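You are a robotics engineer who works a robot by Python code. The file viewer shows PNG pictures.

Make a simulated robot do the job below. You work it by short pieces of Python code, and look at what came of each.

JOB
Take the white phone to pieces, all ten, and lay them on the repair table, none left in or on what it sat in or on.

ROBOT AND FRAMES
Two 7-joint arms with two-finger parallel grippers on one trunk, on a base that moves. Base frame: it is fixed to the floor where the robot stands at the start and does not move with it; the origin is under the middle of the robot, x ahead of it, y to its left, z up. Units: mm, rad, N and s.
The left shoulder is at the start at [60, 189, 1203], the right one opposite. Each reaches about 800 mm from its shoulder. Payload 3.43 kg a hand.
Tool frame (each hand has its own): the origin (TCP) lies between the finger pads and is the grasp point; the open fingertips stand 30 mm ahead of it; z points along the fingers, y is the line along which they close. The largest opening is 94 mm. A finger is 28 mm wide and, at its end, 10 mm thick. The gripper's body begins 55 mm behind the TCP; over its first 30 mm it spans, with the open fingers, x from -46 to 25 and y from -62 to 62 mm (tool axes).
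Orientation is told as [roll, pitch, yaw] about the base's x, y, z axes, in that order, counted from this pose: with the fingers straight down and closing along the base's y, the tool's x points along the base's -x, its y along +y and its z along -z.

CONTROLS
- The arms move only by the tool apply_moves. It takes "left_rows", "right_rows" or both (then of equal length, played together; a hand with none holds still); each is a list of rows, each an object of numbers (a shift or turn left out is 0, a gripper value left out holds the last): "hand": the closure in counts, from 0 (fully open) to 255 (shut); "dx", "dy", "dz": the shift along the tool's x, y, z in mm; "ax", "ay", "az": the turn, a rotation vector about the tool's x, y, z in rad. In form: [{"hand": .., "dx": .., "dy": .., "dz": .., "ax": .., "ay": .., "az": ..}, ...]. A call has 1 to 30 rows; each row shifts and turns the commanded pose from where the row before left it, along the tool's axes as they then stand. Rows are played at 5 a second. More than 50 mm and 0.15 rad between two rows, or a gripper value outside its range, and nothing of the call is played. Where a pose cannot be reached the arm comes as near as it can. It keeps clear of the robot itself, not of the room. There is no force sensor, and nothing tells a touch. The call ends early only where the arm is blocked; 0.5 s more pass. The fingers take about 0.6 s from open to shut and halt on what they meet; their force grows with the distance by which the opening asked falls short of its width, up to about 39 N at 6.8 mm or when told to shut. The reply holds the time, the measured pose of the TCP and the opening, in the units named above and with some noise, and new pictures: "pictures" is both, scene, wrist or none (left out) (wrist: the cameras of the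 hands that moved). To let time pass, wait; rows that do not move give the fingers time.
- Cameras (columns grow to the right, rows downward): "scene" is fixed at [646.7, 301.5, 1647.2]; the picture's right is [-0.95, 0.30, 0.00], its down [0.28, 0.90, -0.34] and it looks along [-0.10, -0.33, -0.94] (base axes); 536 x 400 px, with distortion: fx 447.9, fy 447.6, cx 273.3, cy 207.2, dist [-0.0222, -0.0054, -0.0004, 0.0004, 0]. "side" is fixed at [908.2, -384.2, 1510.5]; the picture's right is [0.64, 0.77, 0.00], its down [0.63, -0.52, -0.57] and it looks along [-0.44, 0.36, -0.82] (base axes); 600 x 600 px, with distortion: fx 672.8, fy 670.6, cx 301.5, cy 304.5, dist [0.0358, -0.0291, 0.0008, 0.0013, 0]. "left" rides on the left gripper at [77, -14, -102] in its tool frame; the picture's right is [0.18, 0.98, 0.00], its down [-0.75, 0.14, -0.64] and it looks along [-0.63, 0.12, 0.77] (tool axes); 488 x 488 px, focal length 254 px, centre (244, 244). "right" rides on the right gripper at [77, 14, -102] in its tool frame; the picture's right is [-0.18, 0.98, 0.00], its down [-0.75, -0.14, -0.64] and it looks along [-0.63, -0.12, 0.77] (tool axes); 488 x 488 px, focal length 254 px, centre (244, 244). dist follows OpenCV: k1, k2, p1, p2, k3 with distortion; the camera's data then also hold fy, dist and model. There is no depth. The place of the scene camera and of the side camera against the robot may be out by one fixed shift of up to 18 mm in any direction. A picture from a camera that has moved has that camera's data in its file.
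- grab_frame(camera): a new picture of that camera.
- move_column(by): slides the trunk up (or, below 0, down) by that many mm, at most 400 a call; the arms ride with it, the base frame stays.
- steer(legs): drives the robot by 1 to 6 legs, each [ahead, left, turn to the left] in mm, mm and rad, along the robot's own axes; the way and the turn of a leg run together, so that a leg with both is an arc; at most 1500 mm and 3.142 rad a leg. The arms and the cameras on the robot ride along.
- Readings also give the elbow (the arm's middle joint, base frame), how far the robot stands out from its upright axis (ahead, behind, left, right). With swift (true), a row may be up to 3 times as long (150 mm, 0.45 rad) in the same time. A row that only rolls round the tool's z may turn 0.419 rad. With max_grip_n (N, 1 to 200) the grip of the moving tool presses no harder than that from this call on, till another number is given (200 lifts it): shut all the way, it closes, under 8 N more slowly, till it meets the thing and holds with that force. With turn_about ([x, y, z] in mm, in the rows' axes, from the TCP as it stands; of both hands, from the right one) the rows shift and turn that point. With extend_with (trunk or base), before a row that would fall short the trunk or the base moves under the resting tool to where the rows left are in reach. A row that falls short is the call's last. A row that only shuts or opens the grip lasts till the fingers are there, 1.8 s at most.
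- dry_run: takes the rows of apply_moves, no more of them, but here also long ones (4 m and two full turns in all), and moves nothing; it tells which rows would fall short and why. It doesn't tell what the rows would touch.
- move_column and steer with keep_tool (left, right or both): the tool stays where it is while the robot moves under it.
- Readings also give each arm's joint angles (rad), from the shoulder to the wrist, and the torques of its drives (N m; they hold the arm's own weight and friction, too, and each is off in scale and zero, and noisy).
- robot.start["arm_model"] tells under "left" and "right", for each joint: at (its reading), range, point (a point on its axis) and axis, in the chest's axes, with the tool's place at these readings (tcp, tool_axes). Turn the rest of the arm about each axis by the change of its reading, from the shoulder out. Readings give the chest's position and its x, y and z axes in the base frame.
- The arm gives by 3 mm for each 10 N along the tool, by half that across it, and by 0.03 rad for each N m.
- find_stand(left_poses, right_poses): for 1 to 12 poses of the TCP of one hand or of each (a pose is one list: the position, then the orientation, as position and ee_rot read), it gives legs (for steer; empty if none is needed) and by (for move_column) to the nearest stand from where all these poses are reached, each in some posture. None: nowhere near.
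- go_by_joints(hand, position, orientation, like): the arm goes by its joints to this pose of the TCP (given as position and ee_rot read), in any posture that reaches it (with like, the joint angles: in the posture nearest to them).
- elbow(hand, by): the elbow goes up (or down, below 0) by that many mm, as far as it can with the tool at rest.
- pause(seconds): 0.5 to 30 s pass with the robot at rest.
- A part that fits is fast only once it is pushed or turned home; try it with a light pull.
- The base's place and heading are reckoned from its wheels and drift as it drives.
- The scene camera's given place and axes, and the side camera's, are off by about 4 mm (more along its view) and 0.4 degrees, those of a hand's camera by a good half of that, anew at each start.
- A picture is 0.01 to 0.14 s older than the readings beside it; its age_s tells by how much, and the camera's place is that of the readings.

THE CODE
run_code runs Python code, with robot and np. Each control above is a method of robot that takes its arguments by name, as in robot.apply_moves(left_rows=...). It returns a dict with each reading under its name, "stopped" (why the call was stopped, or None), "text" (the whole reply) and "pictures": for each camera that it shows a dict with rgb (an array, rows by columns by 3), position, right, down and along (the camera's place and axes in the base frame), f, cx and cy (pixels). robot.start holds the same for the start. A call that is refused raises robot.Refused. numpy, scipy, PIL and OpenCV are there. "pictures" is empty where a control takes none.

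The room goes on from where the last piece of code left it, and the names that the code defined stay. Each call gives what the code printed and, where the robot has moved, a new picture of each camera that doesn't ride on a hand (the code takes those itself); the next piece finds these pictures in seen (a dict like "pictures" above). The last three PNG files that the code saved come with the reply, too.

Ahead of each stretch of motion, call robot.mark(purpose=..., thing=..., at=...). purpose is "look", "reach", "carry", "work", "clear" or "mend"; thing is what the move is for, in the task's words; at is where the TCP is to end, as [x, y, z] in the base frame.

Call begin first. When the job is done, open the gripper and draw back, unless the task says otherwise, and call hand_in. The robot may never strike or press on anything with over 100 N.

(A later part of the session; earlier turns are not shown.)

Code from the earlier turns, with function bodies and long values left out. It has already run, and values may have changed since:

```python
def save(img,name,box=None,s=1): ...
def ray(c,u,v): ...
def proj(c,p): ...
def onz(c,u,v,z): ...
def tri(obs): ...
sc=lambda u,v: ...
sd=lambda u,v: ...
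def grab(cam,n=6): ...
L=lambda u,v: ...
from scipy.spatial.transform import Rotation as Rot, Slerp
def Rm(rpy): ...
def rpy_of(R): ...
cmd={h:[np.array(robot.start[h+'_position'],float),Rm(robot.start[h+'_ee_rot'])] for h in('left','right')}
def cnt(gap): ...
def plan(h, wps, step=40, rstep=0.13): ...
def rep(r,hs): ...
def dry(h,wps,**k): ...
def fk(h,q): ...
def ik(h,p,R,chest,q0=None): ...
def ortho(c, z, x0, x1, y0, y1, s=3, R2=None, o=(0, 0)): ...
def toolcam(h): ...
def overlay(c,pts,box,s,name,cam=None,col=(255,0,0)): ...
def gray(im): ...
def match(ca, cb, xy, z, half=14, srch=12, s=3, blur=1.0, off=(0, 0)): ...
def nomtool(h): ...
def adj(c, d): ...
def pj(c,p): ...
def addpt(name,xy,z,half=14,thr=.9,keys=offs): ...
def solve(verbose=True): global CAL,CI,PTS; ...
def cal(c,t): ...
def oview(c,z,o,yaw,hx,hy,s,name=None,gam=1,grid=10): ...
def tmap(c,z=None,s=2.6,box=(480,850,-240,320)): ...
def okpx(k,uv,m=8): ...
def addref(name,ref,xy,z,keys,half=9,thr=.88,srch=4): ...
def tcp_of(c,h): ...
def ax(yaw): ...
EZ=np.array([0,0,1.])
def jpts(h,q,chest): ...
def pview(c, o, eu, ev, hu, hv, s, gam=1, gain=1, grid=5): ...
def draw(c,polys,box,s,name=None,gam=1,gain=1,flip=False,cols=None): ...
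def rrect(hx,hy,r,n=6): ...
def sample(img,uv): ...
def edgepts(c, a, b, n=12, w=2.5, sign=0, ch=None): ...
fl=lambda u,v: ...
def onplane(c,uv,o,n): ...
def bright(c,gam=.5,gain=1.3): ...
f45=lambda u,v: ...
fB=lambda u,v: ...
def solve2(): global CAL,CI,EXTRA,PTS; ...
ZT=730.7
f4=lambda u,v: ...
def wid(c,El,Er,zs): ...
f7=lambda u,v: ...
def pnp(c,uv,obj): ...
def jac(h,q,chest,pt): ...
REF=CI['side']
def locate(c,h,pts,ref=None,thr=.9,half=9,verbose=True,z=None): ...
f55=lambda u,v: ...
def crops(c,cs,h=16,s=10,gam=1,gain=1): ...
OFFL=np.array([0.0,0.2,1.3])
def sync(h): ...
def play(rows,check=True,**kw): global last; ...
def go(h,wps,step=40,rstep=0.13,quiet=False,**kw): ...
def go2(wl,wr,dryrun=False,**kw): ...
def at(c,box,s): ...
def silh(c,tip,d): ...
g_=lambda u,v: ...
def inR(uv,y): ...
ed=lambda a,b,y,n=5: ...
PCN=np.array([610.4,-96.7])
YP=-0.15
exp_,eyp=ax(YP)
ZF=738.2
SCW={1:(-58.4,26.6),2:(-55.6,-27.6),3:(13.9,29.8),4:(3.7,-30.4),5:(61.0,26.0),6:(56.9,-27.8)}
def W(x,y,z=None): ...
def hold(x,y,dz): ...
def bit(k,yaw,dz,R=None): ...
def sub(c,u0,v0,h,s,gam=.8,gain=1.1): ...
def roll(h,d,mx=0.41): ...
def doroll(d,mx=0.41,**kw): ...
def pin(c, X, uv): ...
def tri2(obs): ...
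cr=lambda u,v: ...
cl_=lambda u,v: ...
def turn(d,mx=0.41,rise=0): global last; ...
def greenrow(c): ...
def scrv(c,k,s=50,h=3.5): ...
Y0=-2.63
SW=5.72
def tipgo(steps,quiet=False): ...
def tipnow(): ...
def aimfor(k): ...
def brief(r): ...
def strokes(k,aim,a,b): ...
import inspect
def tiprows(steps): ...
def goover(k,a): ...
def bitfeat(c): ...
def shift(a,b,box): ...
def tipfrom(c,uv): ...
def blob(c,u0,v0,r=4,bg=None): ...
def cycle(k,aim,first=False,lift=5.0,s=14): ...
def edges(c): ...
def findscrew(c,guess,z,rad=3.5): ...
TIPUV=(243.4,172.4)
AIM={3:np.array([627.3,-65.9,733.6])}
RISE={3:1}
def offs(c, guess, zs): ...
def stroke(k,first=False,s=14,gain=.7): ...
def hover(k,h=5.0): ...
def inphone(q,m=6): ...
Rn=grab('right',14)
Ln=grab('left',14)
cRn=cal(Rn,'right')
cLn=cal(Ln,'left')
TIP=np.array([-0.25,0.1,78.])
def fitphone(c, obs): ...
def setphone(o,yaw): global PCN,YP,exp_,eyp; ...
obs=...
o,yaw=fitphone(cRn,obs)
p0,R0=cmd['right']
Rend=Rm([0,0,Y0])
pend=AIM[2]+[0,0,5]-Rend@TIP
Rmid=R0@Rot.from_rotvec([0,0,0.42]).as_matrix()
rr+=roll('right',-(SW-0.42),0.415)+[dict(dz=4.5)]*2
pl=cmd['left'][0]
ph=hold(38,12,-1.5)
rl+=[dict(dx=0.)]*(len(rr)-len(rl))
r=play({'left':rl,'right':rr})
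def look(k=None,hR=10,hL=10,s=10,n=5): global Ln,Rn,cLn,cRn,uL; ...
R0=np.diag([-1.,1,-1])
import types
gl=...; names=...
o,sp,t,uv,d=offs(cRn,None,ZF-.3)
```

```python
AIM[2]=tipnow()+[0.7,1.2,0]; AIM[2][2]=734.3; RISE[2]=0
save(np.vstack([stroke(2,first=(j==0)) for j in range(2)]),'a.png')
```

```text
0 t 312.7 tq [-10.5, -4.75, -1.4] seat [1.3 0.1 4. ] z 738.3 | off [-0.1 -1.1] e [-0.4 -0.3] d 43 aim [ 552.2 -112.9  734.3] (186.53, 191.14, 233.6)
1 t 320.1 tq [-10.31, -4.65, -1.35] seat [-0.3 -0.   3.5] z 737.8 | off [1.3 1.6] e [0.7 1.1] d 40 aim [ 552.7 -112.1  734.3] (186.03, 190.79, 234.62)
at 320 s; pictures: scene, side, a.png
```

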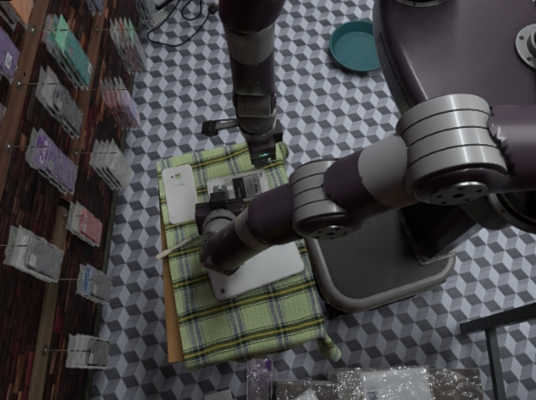

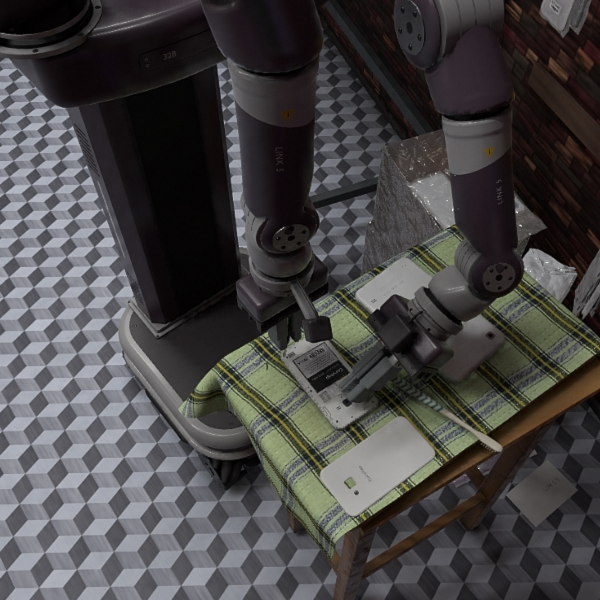

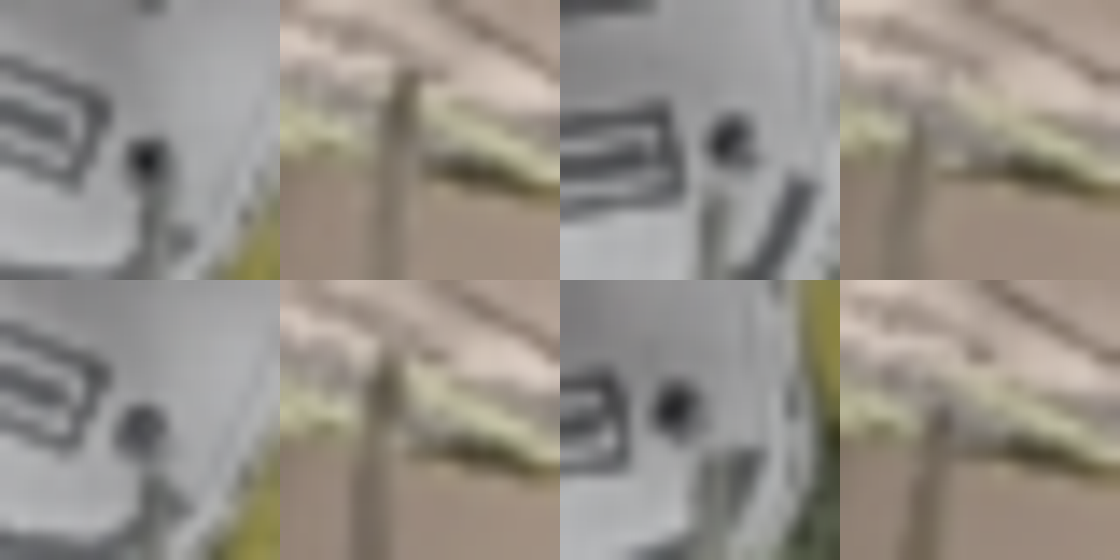

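```python
def tipupdate():
    global TIP,TIPUV
    e=edges(Rn)
    if e[2] is not None: TIP=np.array([np.clip(-1.0+0.7*(e[2]-233.8),-3,1.5),0.1,78.])
    p,R=tcp_of(cRn,'right'); TIPUV=tuple(pj(cRn,p+R@TIP)[0]); return e
def measure(k,s=14):
    im=look(k,s=s,n=8); e=tipupdate(); o,sp,t,uv,d=offs(cRn,None,ZF+min(.27*RISE[k],1.6)-.3)
    return im,o,d,e
def stroke(k,s=14,lastone=False):
    # begins at the hover, wound back
    i=RISE[k]; i0,o,d,e=measure(k,s)
    assert d>15 and np.linalg.norm(o)<4.5,(o,d)
    aim=np.r_[tipnow()[:2]+o-[0.3,0],734.6+min(max(0,0.27*i-0.25),1.4)]
    robot.mark(purpose="work",thing=f"screw {k} of the white phone",at=[float(v) for v in (aim+[0,0,78])])
    d_=aim-tipnow()
    r=tipgo([('m',d_*[1,1,.2],1),('m',d_*[0,0,.8],2)],True); tq=r['right_joint torques']
    i1=look(k,s=s,n=6); pa,Ra_=tcp_of(cRn,'right')
    r=tipgo([('r',SW),('m',[0,0,5.6],2)]+([] if lastone else [('r',-SW)]),True); RISE[k]+=1
    print(i,'t',r['clock'],'off',o.round(1),'aim',aim.round(1),'tq',tq[1:4],'seat',(pa+Ra_@TIP-aim).round(1),'TIP',TIP.round(1),np.round(TIPUV,1))
    return np.hstack([i0,i1])
tipupdate(); print(TIP,TIPUV)
RISE[2]=1
tipgo([('r',-SW),('m',[1.0,1.0,0],1)],True)
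save(np.vstack([stroke(2) for j in range(2)]),'a.png')
```

```text
[-0.426  0.1   78.   ] (243.4198641109092, 172.61309372777853)
1 t 333.4 off [ 1.1 -0.3] aim [ 553.8 -112.2  734.6] tq [-10.58, -4.76, -1.7] seat [1.3 0.1 4.1] TIP [-0.4  0.1 78. ] [243.4 172.6]
2 t 341.0 off [0.2 0.6] aim [ 553.8 -111.6  734.9] tq [-10.15, -4.61, -1.27] seat [1.  1.  4.3] TIP [-0.3  0.1 78. ] [243.4 172.5]
at 341 s; pictures: scene, side, a.png
```

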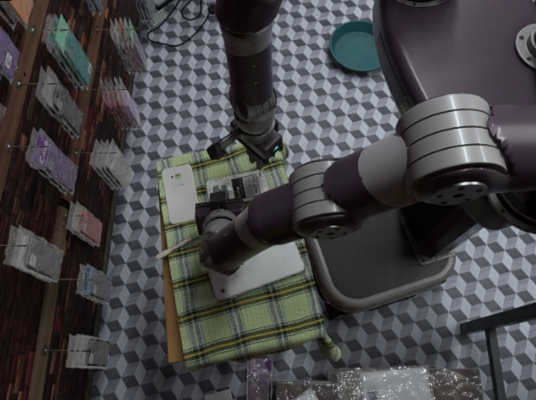

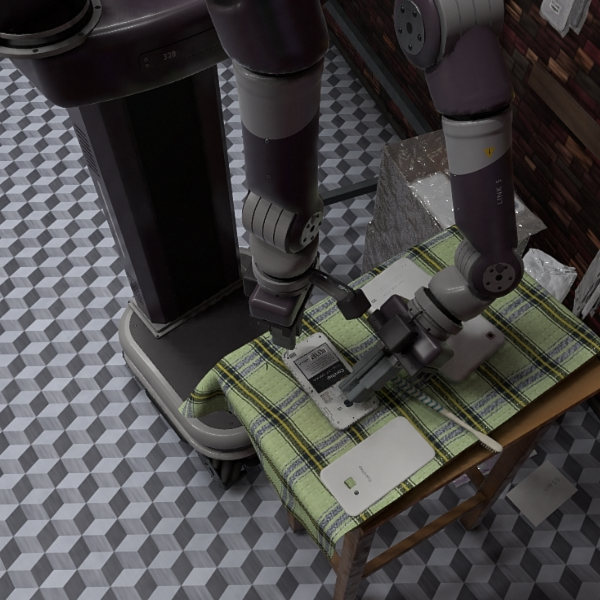

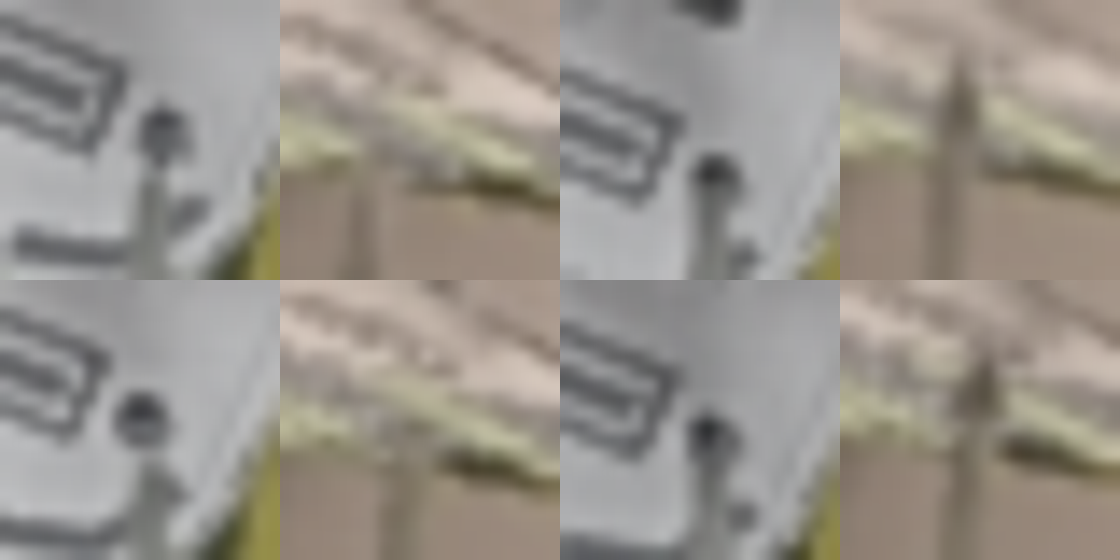

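```python
save(np.vstack([stroke(2) for j in range(4)]),'a.png')
```

```text
3 t 348.7 off [ 0.4 -0.5] aim [ 553.9 -112.   735.2] tq [-10.09, -4.74, -1.49] seat [1.5 0.9 3.9] TIP [-0.3  0.1 78. ] [243.4 172.5]
4 t 356.1 off [0.  0.6] aim [ 553.6 -111.5  735.4] tq [-11.91, -5.75, -1.44] seat [-0.1  1.6  2.6] TIP [-0.3  0.1 78. ] [243.4 172.5]
5 t 363.3 off [ 1.3 -1.5] aim [ 554.7 -112.9  735.7] tq [-10.45, -4.85, -1.24] seat [0.8 1.  2.8] TIP [-0.2  0.1 78. ] [243.4 172.4]
6 t 370.9 off [-0.4 -0.1] aim [ 554. -113.  736.] tq [-11.45, -5.26, -1.34] seat [1.2 0.5 2.1] TIP [-0.2  0.1 78. ] [243.4 172.4]
at 371 s; pictures: scene, side, a.png
```

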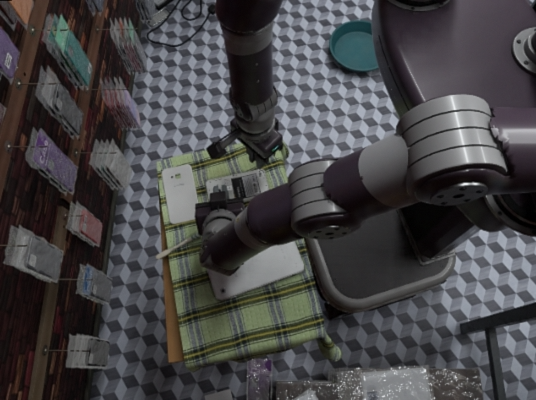

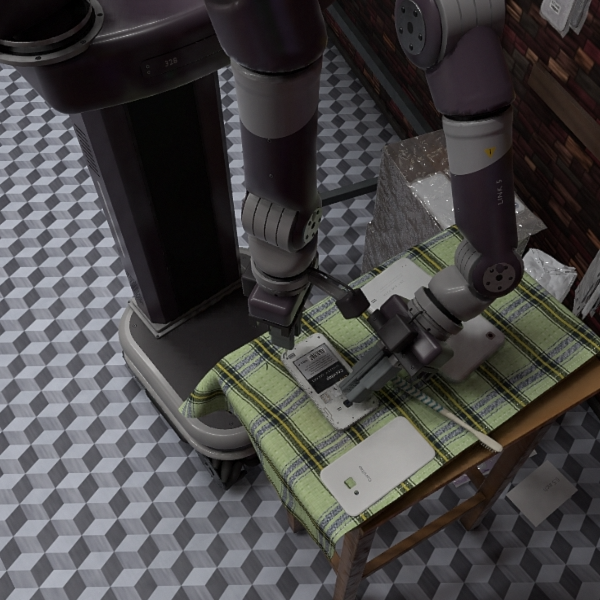

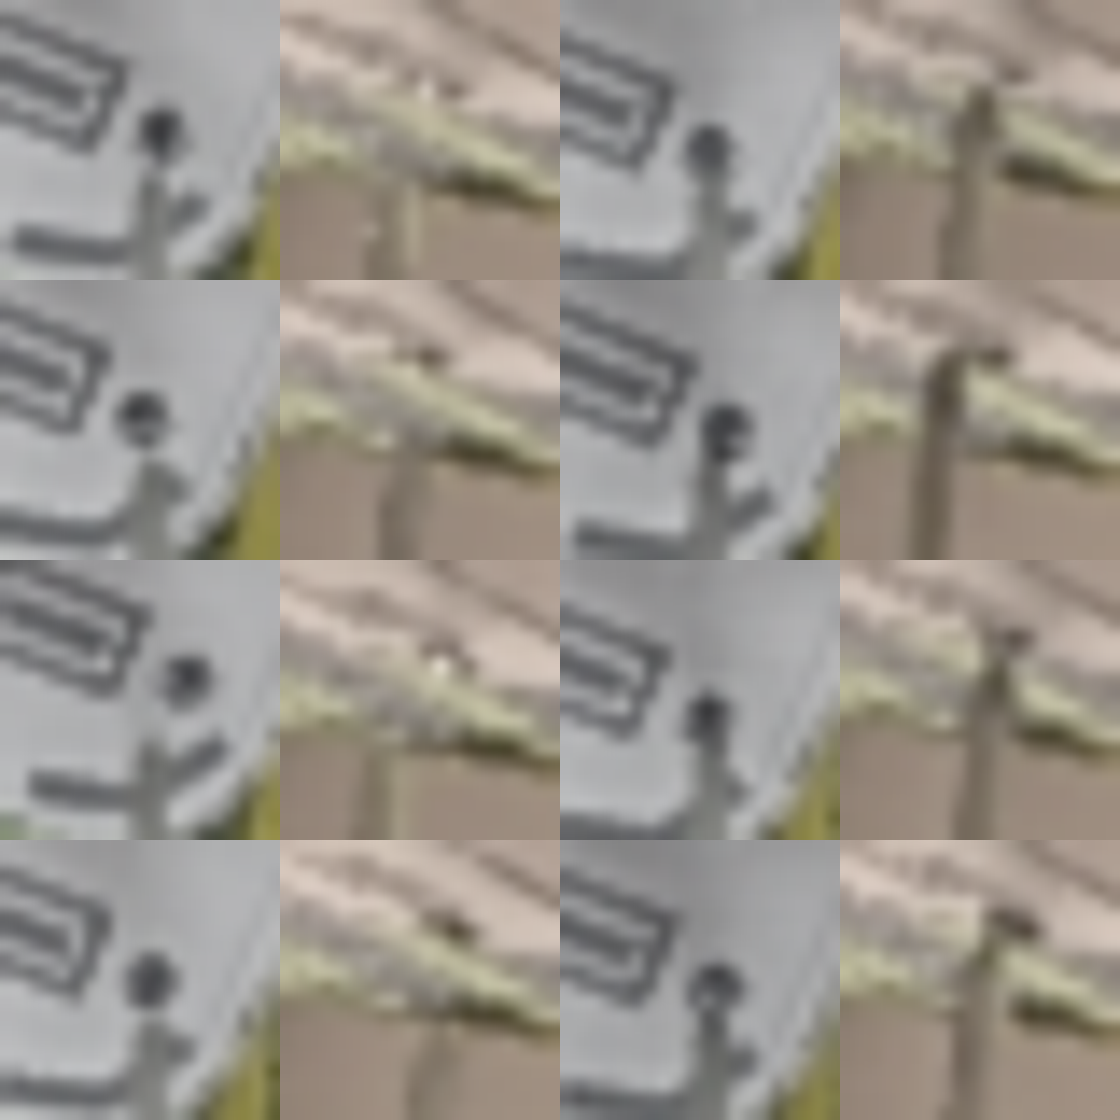

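```python
im,o,d,e=measure(2,20); print(o,d,e)
Ln=grab('left',24); cLn=cal(Ln,'left')
ims=[]
for k in (1,2,3,4):
    u=pj(cLn,W(*SCW[k]))[0].round().astype(int)+[-1,1]
    ims.append(sub(Ln,*u,8,20)); print(k,u, (pj(cLn,W(*SCW[k])+[0,0,1])-pj(cLn,W(*SCW[k]))).round(2))
save(np.hstack(ims),'a.png'); save(im,'b.png')
```

```text
[1.01776065 0.0465612 ] 31.07563 (186.3, 190.88, 234.86)
1 [ 56 147] [[-0.27  1.95]]
2 [113 176] [[-0.19  1.37]]
3 [197 166] [[-0.27  1.96]]
4 [195 189] [[-0.19  1.34]]
at 371 s; pictures: a.png, b.png
```

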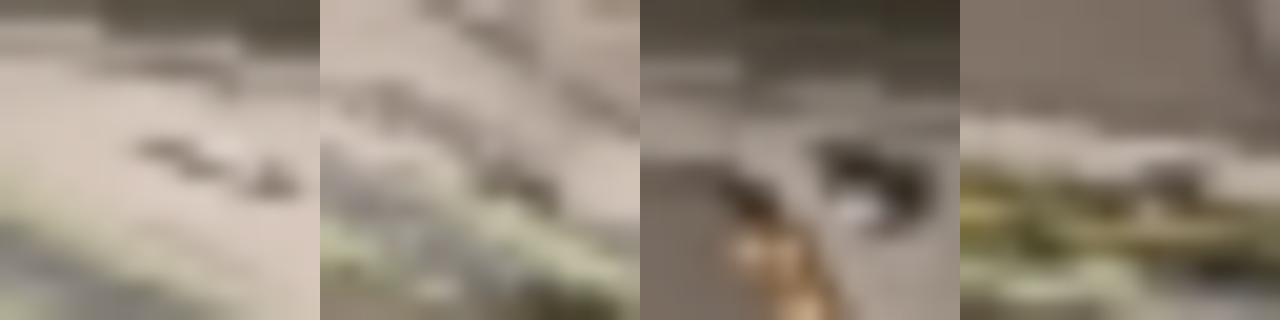

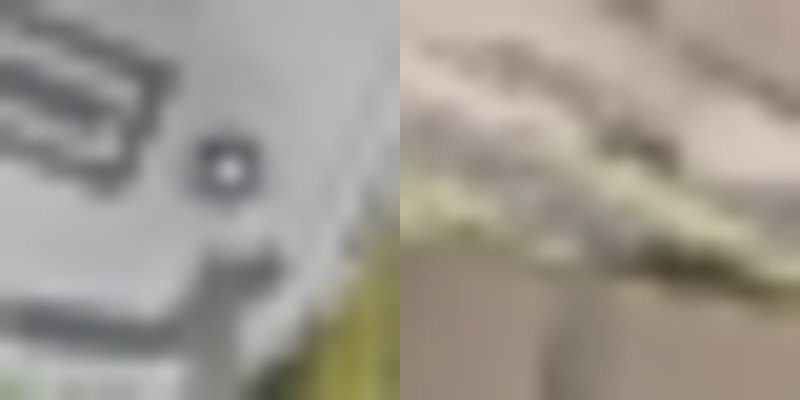

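```python
XT=np.array([0.872,0.489]); 
def stroke(k,s=14,lastone=False,bias=0.8):
    i=RISE[k]; i0,o,d,e=measure(k,s)
    assert d>15 and np.linalg.norm(o)<4.5,(o,d)
    aim=np.r_[tipnow()[:2]+o+bias*XT,734.6+min(max(0,0.27*i-0.25),1.1)]
    robot.mark(purpose="work",thing=f"screw {k} of the white phone",at=[float(v) for v in (aim+[0,0,78])])
    d_=aim-tipnow()
    r=tipgo([('m',d_*[1,1,.2],1),('m',d_*[0,0,.8],2)],True); tq=r['right_joint torques']
    i1=look(k,s=s,n=6); pa,Ra_=tcp_of(cRn,'right')
    r=tipgo([('r',SW),('m',[0,0,5.6],2)]+([] if lastone else [('r',-SW)]),True); RISE[k]+=1
    print(i,'t',r['clock'],'off',o.round(1),'aim',aim.round(1),'tq',tq[1:4],'seat',(pa+Ra_@TIP-aim).round(1),'TIP',TIP.round(1),np.round(TIPUV,1))
    return np.hstack([i0,i1])
im=stroke(2,lastone=True); im2=look(2,s=14,n=10)
save(np.vstack([im,np.hstack([im2,im2*0])]),'a.png')
v=oview(cRn,ZF,PCN,YP,75,45,7,'b.png',gam=.8)
```

```text
7 t 376.9 off [1.1 0.1] aim [ 555.7 -112.6  735.7] tq [-10.02, -4.49, -1.24] seat [-0.   1.9  3.8] TIP [-0.3  0.1 78. ] [243.4 172.5]
at 377 s; pictures: scene, side, a.png, b.png
```

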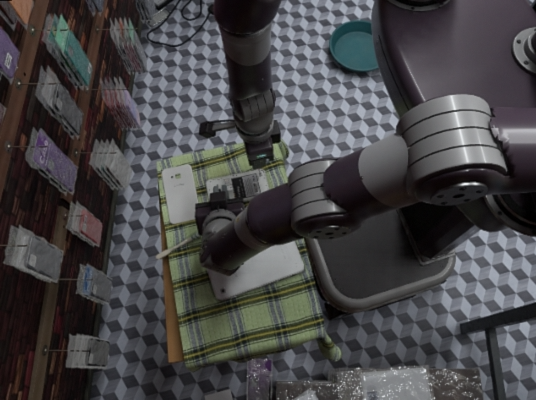

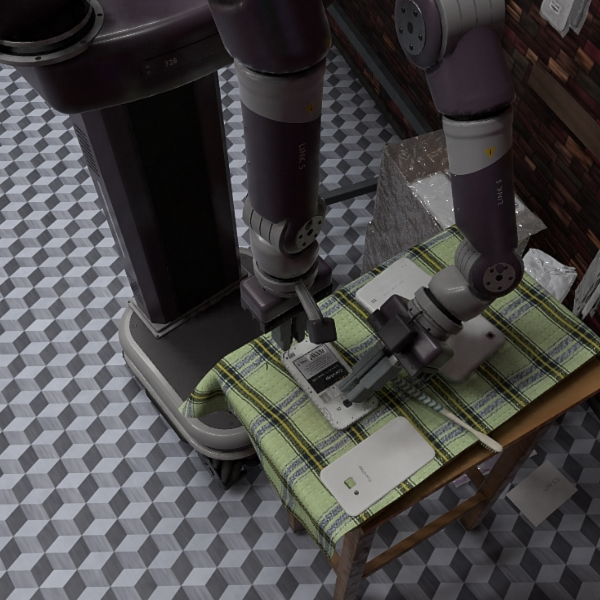

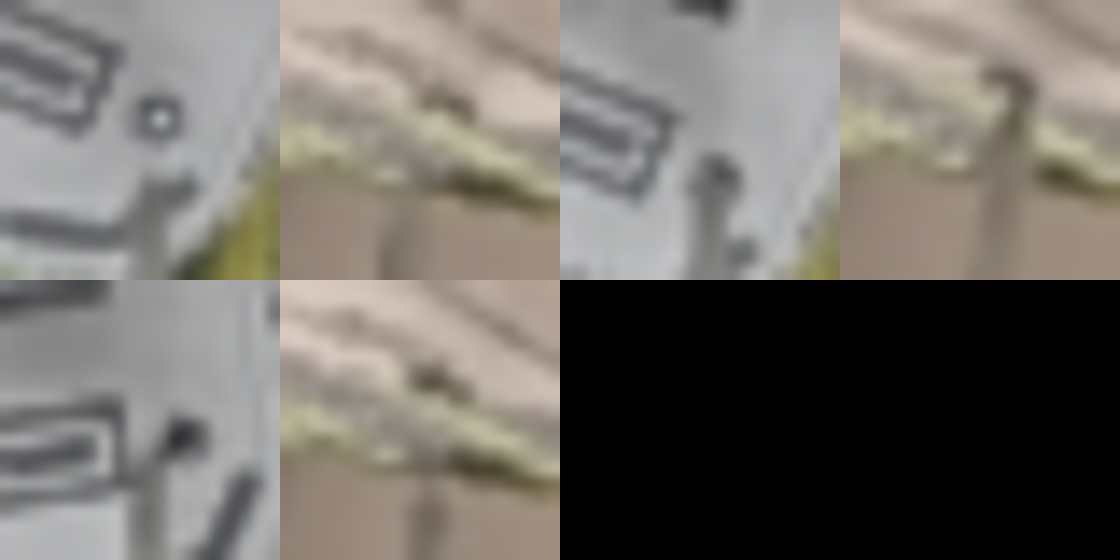

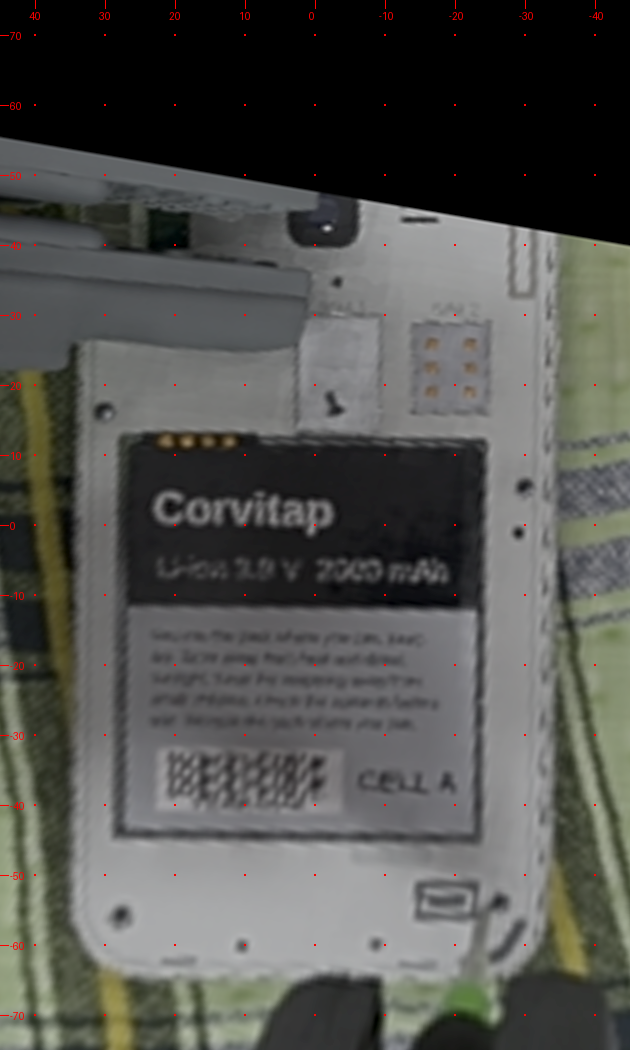

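```python
Rn=grab('right',24); Ln=grab('left',24); S=grab('side',16); cRn=cal(Rn,'right'); cLn=cal(Ln,'left')
save(bright(Rn,.7,1.2),'a.png',box=(110,0,280,120),s=7)
save(bright(Ln,.7,1.2),'b.png',box=(170,145,330,215),s=8)
save(bright(S,.7,1.2),'c.png',box=(275,325,395,440),s=8)
```

```text
at 377 s; pictures: a.png, b.png, c.png
```

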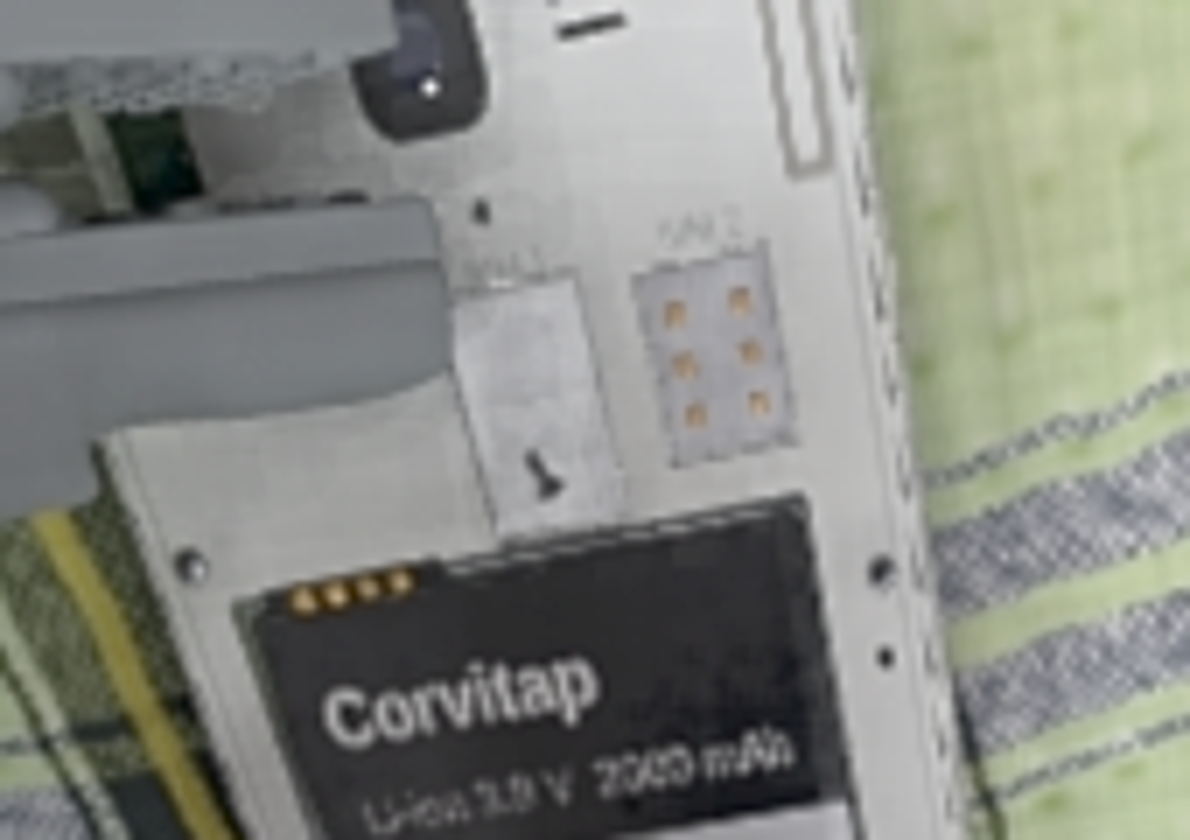

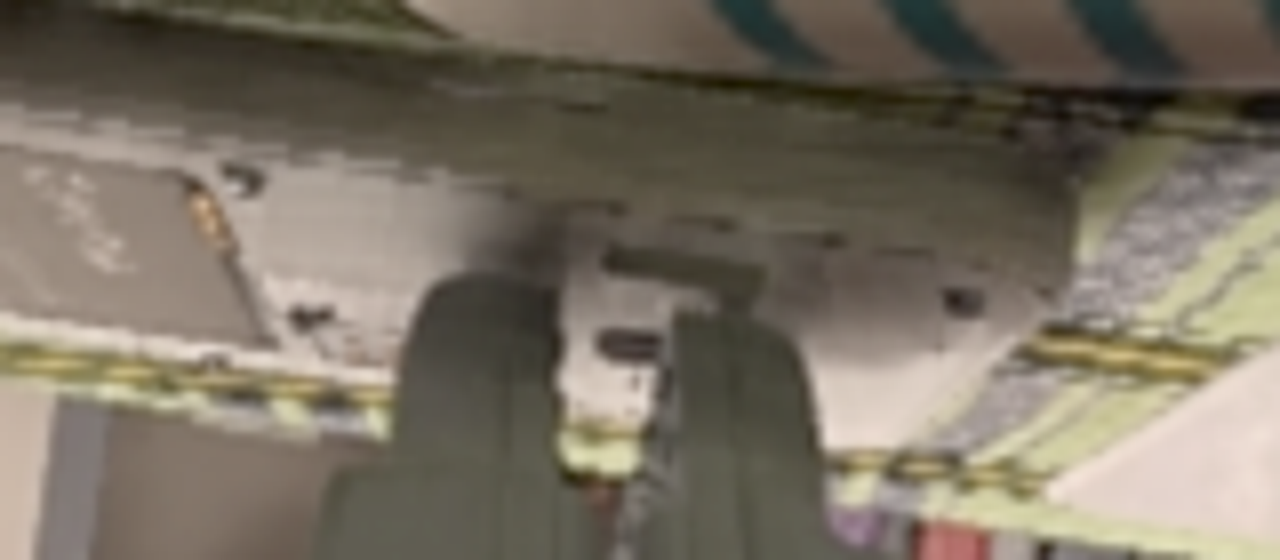

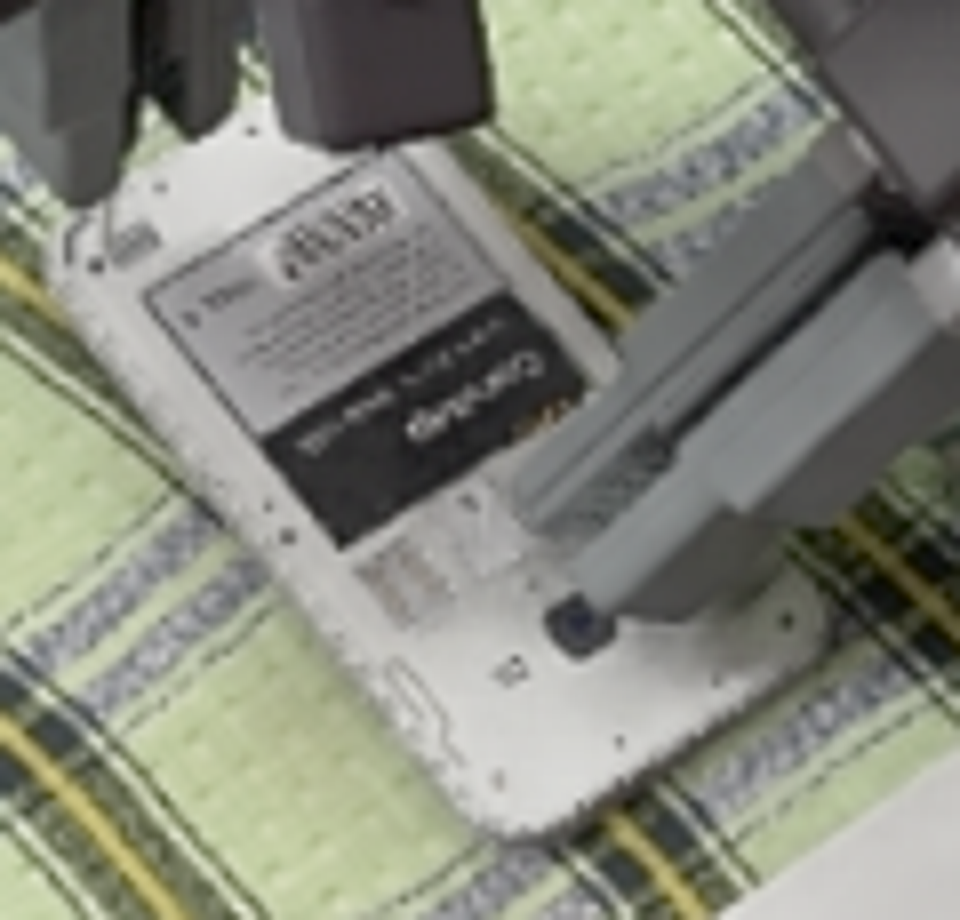

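```python
obs=[(SCW[3],1.4,blob(Rn,110+191/7-.5,567/7-.5,4)),(SCW[4],1.4,blob(Rn,110+881/7-.5,572/7-.5,4)),(SCW[1],0,blob(Rn,*pj(cRn,W(-56,27.8))[0],4))]
obs.append((SCW[2],1.4,blob(Rn,245.5,171.7,3)))
o,yaw=fitphone(cRn,obs); setphone(o,yaw)
LY=onplane(cRn,[(110+549/7-.5,488/7-.5),(110+531/7-.5,453/7-.5)],np.array([0,0,ZF+1.2]),EZ); print(LY.round(1),[W(*SCW[k]).round(1) for k in SCW])
im=ortho(REF,ZT,490,810,-230,300,2.2); 
v=oview(REF,ZT,np.array([0,0.])+[650,30],0,160,260,2.4,'a.png',gam=.8,grid=20)
RV=Rm([0,0,YP-np.pi/2])
def pickpose(s,R,h,xo=8.): return np.r_[s[:2],ZF+h+30]-xo*R[:,0]
p5=pickpose(W(*SCW[5]),RV,7)
pl=cmd['left'][0]
wl=[dict(p=pl+[0,0,10],n=2),dict(p=p5+[0,0,6],R=RV,g=cnt(9)),dict(p=p5)]
wr=[dict(p=cmd['right'][0]+[0,-3,10]),dict(p=[600,-290,835],R=Rm([0,0,2.8]))]
go2(wl,wr,dryrun=True)
for q in [(660,-165),(550,-165),(555,-112)]:
    dry('left',wl+[dict(p=[*q,765])],step=400,rstep=1)
```

```text
centre [612.5 -88.5] yaw -0.079 res [[-0.1, -0.2], [-0.0, 0.0], [-0.2, 0.1], [0.2, 0.1]]
[[626.2 -92.9 739.4]
 [628.9 -92.4 739.4]] [array([556.3, -57.4, 738.2]), array([ 554.9, -111.6,  738.2]), array([628.6, -59.8, 738.2]), array([ 613.8, -119.1,  738.2]), array([675.3, -67.3, 738.2]), array([ 667. , -120.6,  738.2])]
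10 left hand would fall short: row 9 (row 9: joint 5 at its end (1 is at the shoulder); short by 4.0 mm and 0.122 rad; another posture of the arm reaches the last pose; with extend_with the robot looks for a place from which the rows are in reach)
5 left hand would fall short: row 3, 4, 5 (row 3: joint 5 at its end (1 is at the shoulder); short by 4.0 mm and 0.14 rad; no clear posture reaches the last pose from here; it does with the base 0.0 mm ahead and -100.0 to the left; it does with the tool turned by [-0.524, 0.035, 0.0] rad about the base axes; with extend_with the robot looks for a place from which the rows are in reach)
5 left hand would fall short: row 3, 4, 5 (row 3: joint 5 at its end (1 is at the shoulder); short by 4.0 mm and 0.14 rad; no clear posture reaches the last pose from here; it does with the base 100.0 mm ahead and 0.0 to the left; it does with the tool turned by [0.332, -0.401, 0.0] rad about the base axes; with extend_with the robot looks for a place from which the rows are in reach)
5 left hand would fall short: row 3, 4, 5 (row 3: joint 5 at its end (1 is at the shoulder); short by 4.0 mm and 0.14 rad; no clear posture reaches the last pose from here; it does with the base 100.0 mm ahead and 0.0 to the left; with extend_with the robot looks for a place from which the rows are in reach)
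at 377 s; pictures: scene, side, a.png
```

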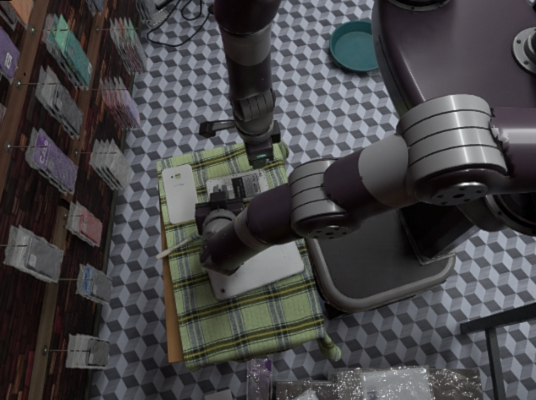

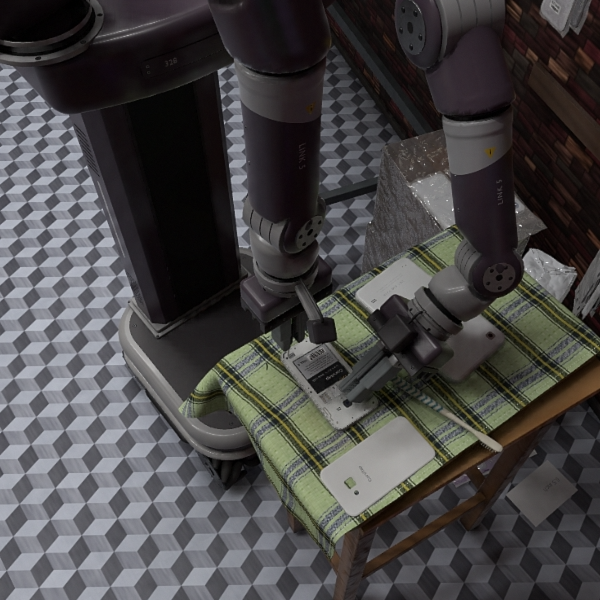

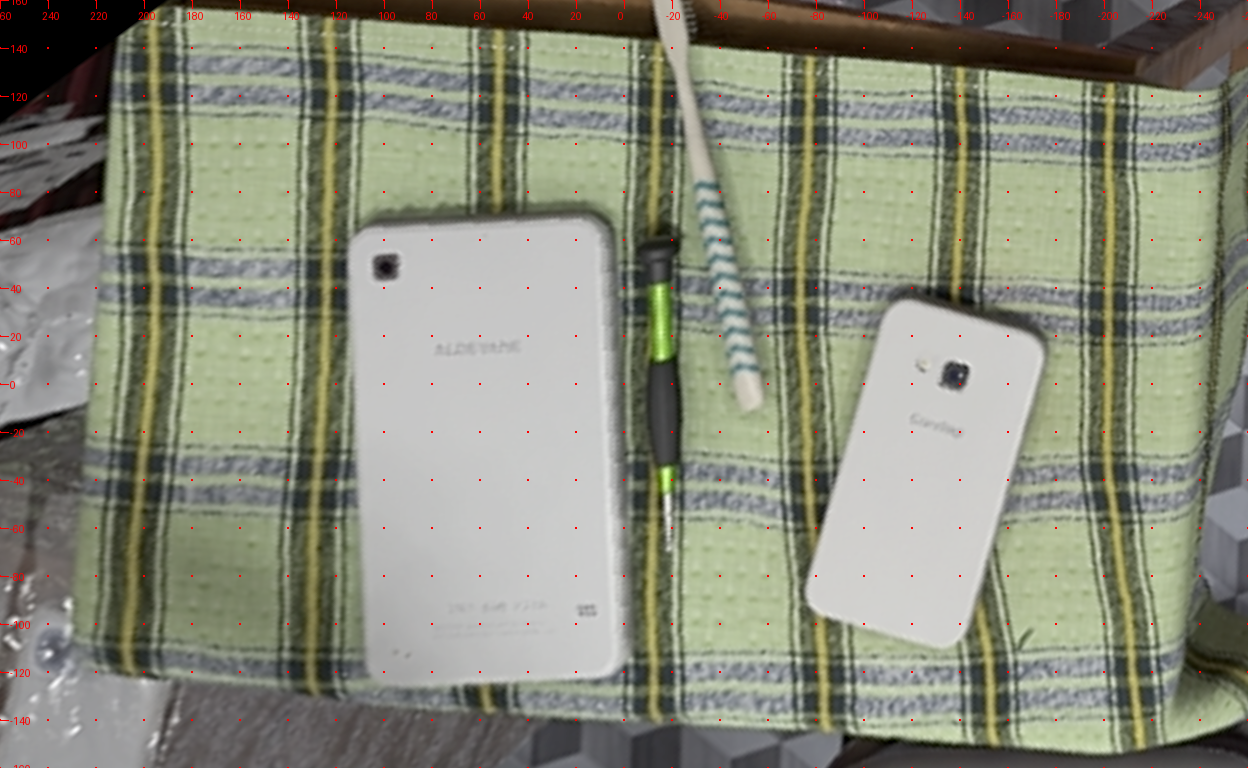

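```python
LYc=LY[0]; ya=np.arctan2(*(LY[1]-LY[0])[[1,0]]); print(ya)
RY=Rm([0,0,ya])
def dry2(wl,wr,**k):
    rl=plan('left',wl,**k)[0]; rr=plan('right',wr,**k)[0]; n=max(len(rl),len(rr)); rl+=[dict(dx=0.)]*(n-len(rl)); rr+=[dict(dx=0.)]*(n-len(rr))
    return n,robot.dry_run(left_rows=rl,right_rows=rr)['text'][:260]
pY=pickpose(LYc,RY,7)
wr=[dict(p=cmd['right'][0]+[0,-10,10]),dict(p=[590,-290,835],R=Rm([0,0,2.8]))]
for via in ([0,-0.6,-0.6],[0,-0.55,-0.9],[0,-0.5,-0.5],[0,-0.45,-0.7],[0,-0.4,-0.6]):
    wl=[dict(p=pl+[0,0,10],n=2),dict(p=(pl+pY)/2+[0,10,16],R=Rm(via)),dict(p=pY+[0,0,6],R=RY),dict(p=pY)]
    print(via,dry2(wl,wr))
```

```text
0.20921461782472253
[0, -0.6, -0.6] (20, 'left hand would fall short: row 18, 19 (row 18: joint 5 at its end (1 is at the shoulder); short by 2.0 mm and 0.07 rad; no clear posture reaches the last pose from here; it does with the base -71.0 mm ahead and -71.0 to the left; it does with the tool turned ')
[0, -0.55, -0.9] (20, 'every row is in reach')
[0, -0.5, -0.5] (20, 'every row is in reach')
[0, -0.45, -0.7] (20, 'every row is in reach')
[0, -0.4, -0.6] (20, 'every row is in reach')
at 377 s; pictures: scene, side
```

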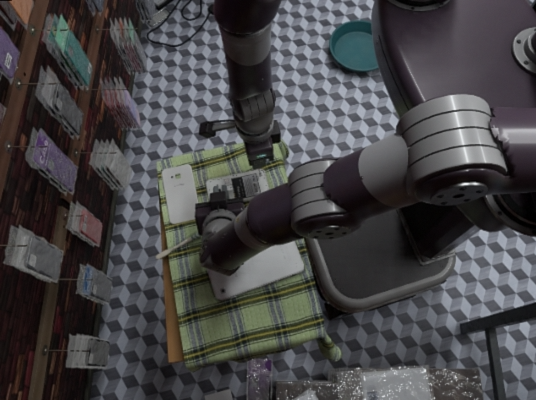

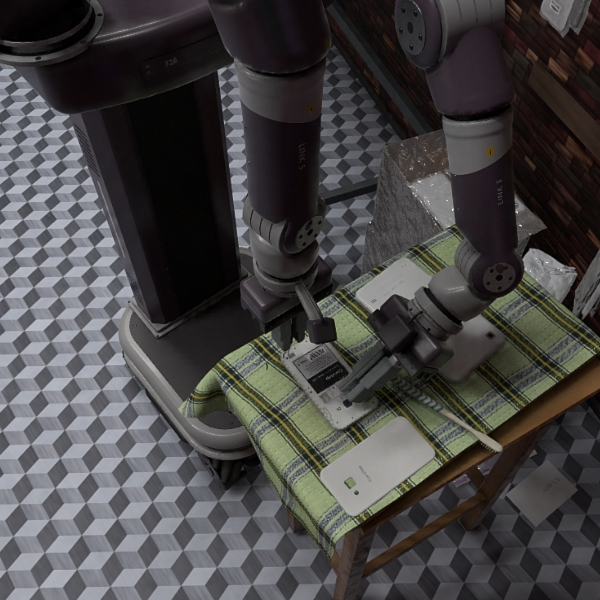

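```python
for pit in (-0.4,-0.5,-0.6):
    out=[]
    for yw in (-1.1,-0.95,-0.8,-0.65,-0.5,-0.35):
        wl=[dict(p=pl+[0,0,10],n=2),dict(p=(pl+pY)/2+[0,10,16],R=Rm([0,pit,yw])),dict(p=pY+[0,0,6],R=RY),dict(p=pY)]
        out.append('ok' if 'every' in dry2(wl,wr)[1] else '--')
    print(pit,out)
wl=[dict(p=pl+[0,0,10],n=2),dict(p=(pl+pY)/2+[0,10,16],R=Rm([0,-0.45,-0.75])),dict(p=pY+[0,0,6],R=RY),dict(p=pY)]
for q in [(660,-152),(570,-158)]:
    print(dry2(wl+[dict(p=[*q,765],R=RV,step=400,rstep=1)],wr))
```

```text
-0.4 ['--', '--', 'ok', 'ok', 'ok', 'ok']
-0.5 ['--', 'ok', 'ok', 'ok', 'ok', 'ok']
-0.6 ['--', 'ok', 'ok', 'ok', '--', '--']
(23, 'every row is in reach')
(23, 'every row is in reach')
at 377 s; pictures: scene, side
```

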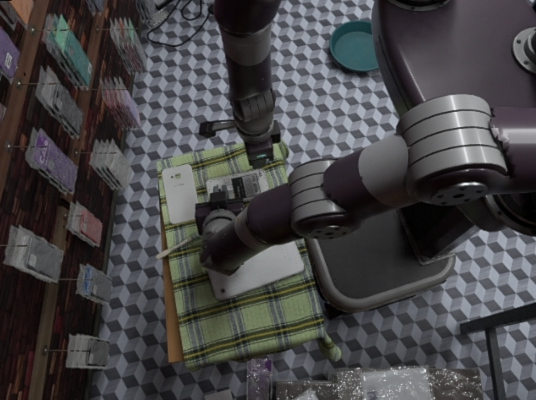

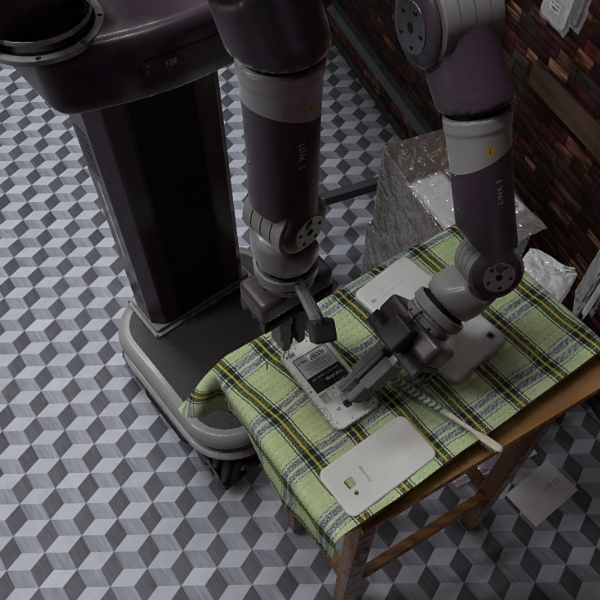

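```python
robot.mark(purpose="reach",thing="screw 6, lying loose on the phone",at=[float(v) for v in pY])
wl=[dict(p=pl+[0,0,12],n=2),dict(p=(pl+pY)/2+[0,10,22],R=Rm([0,-0.48,-0.72]),g=cnt(8)),dict(p=pY+[0,0,8],R=RY),dict(p=pY,n=2)]
r=go2(wl,wr); print(r['left_joint angles'])
Ln=grab('left',14); Rn=grab('right',10); cLn=cal(Ln,'left'); cRn=cal(Rn,'right')
save(np.hstack([bright(Ln,.8,1.1),bright(Rn,.8,1.1)]),'b.png',s=1.6)
save(bright(Ln,.8,1.1),'a.png',box=(200,140,290,230),s=10)
print(tcp_of(cLn,'left')[0])
```

```text
left pos [634.9, -92.1, 775.0] rot [0.0, -0.003, 0.208] gap 8.5 | cmd [634.  -91.3 775.2] [0.    0.    0.209] 233 | tq [-0.17, -17.57, -9.51, -2.6, -0.06, -0.05, 0.03]
right pos [586.1, -287.6, 836.3] rot [-0.005, 0.003, 2.801] gap 11.0 | cmd [ 590. -290.  835.] [0.  0.  2.8] 255 | tq [0.49, -14.03, -5.74, -1.32, -0.04, -0.08, -0.03]
t 381.7 stopped None
[-0.642, 1.452, 0.065, 1.178, -0.003, 0.443, 0.85]
[634.50801567 -91.95384969 774.28301281]
at 382 s; pictures: scene, side, b.png, a.png
```

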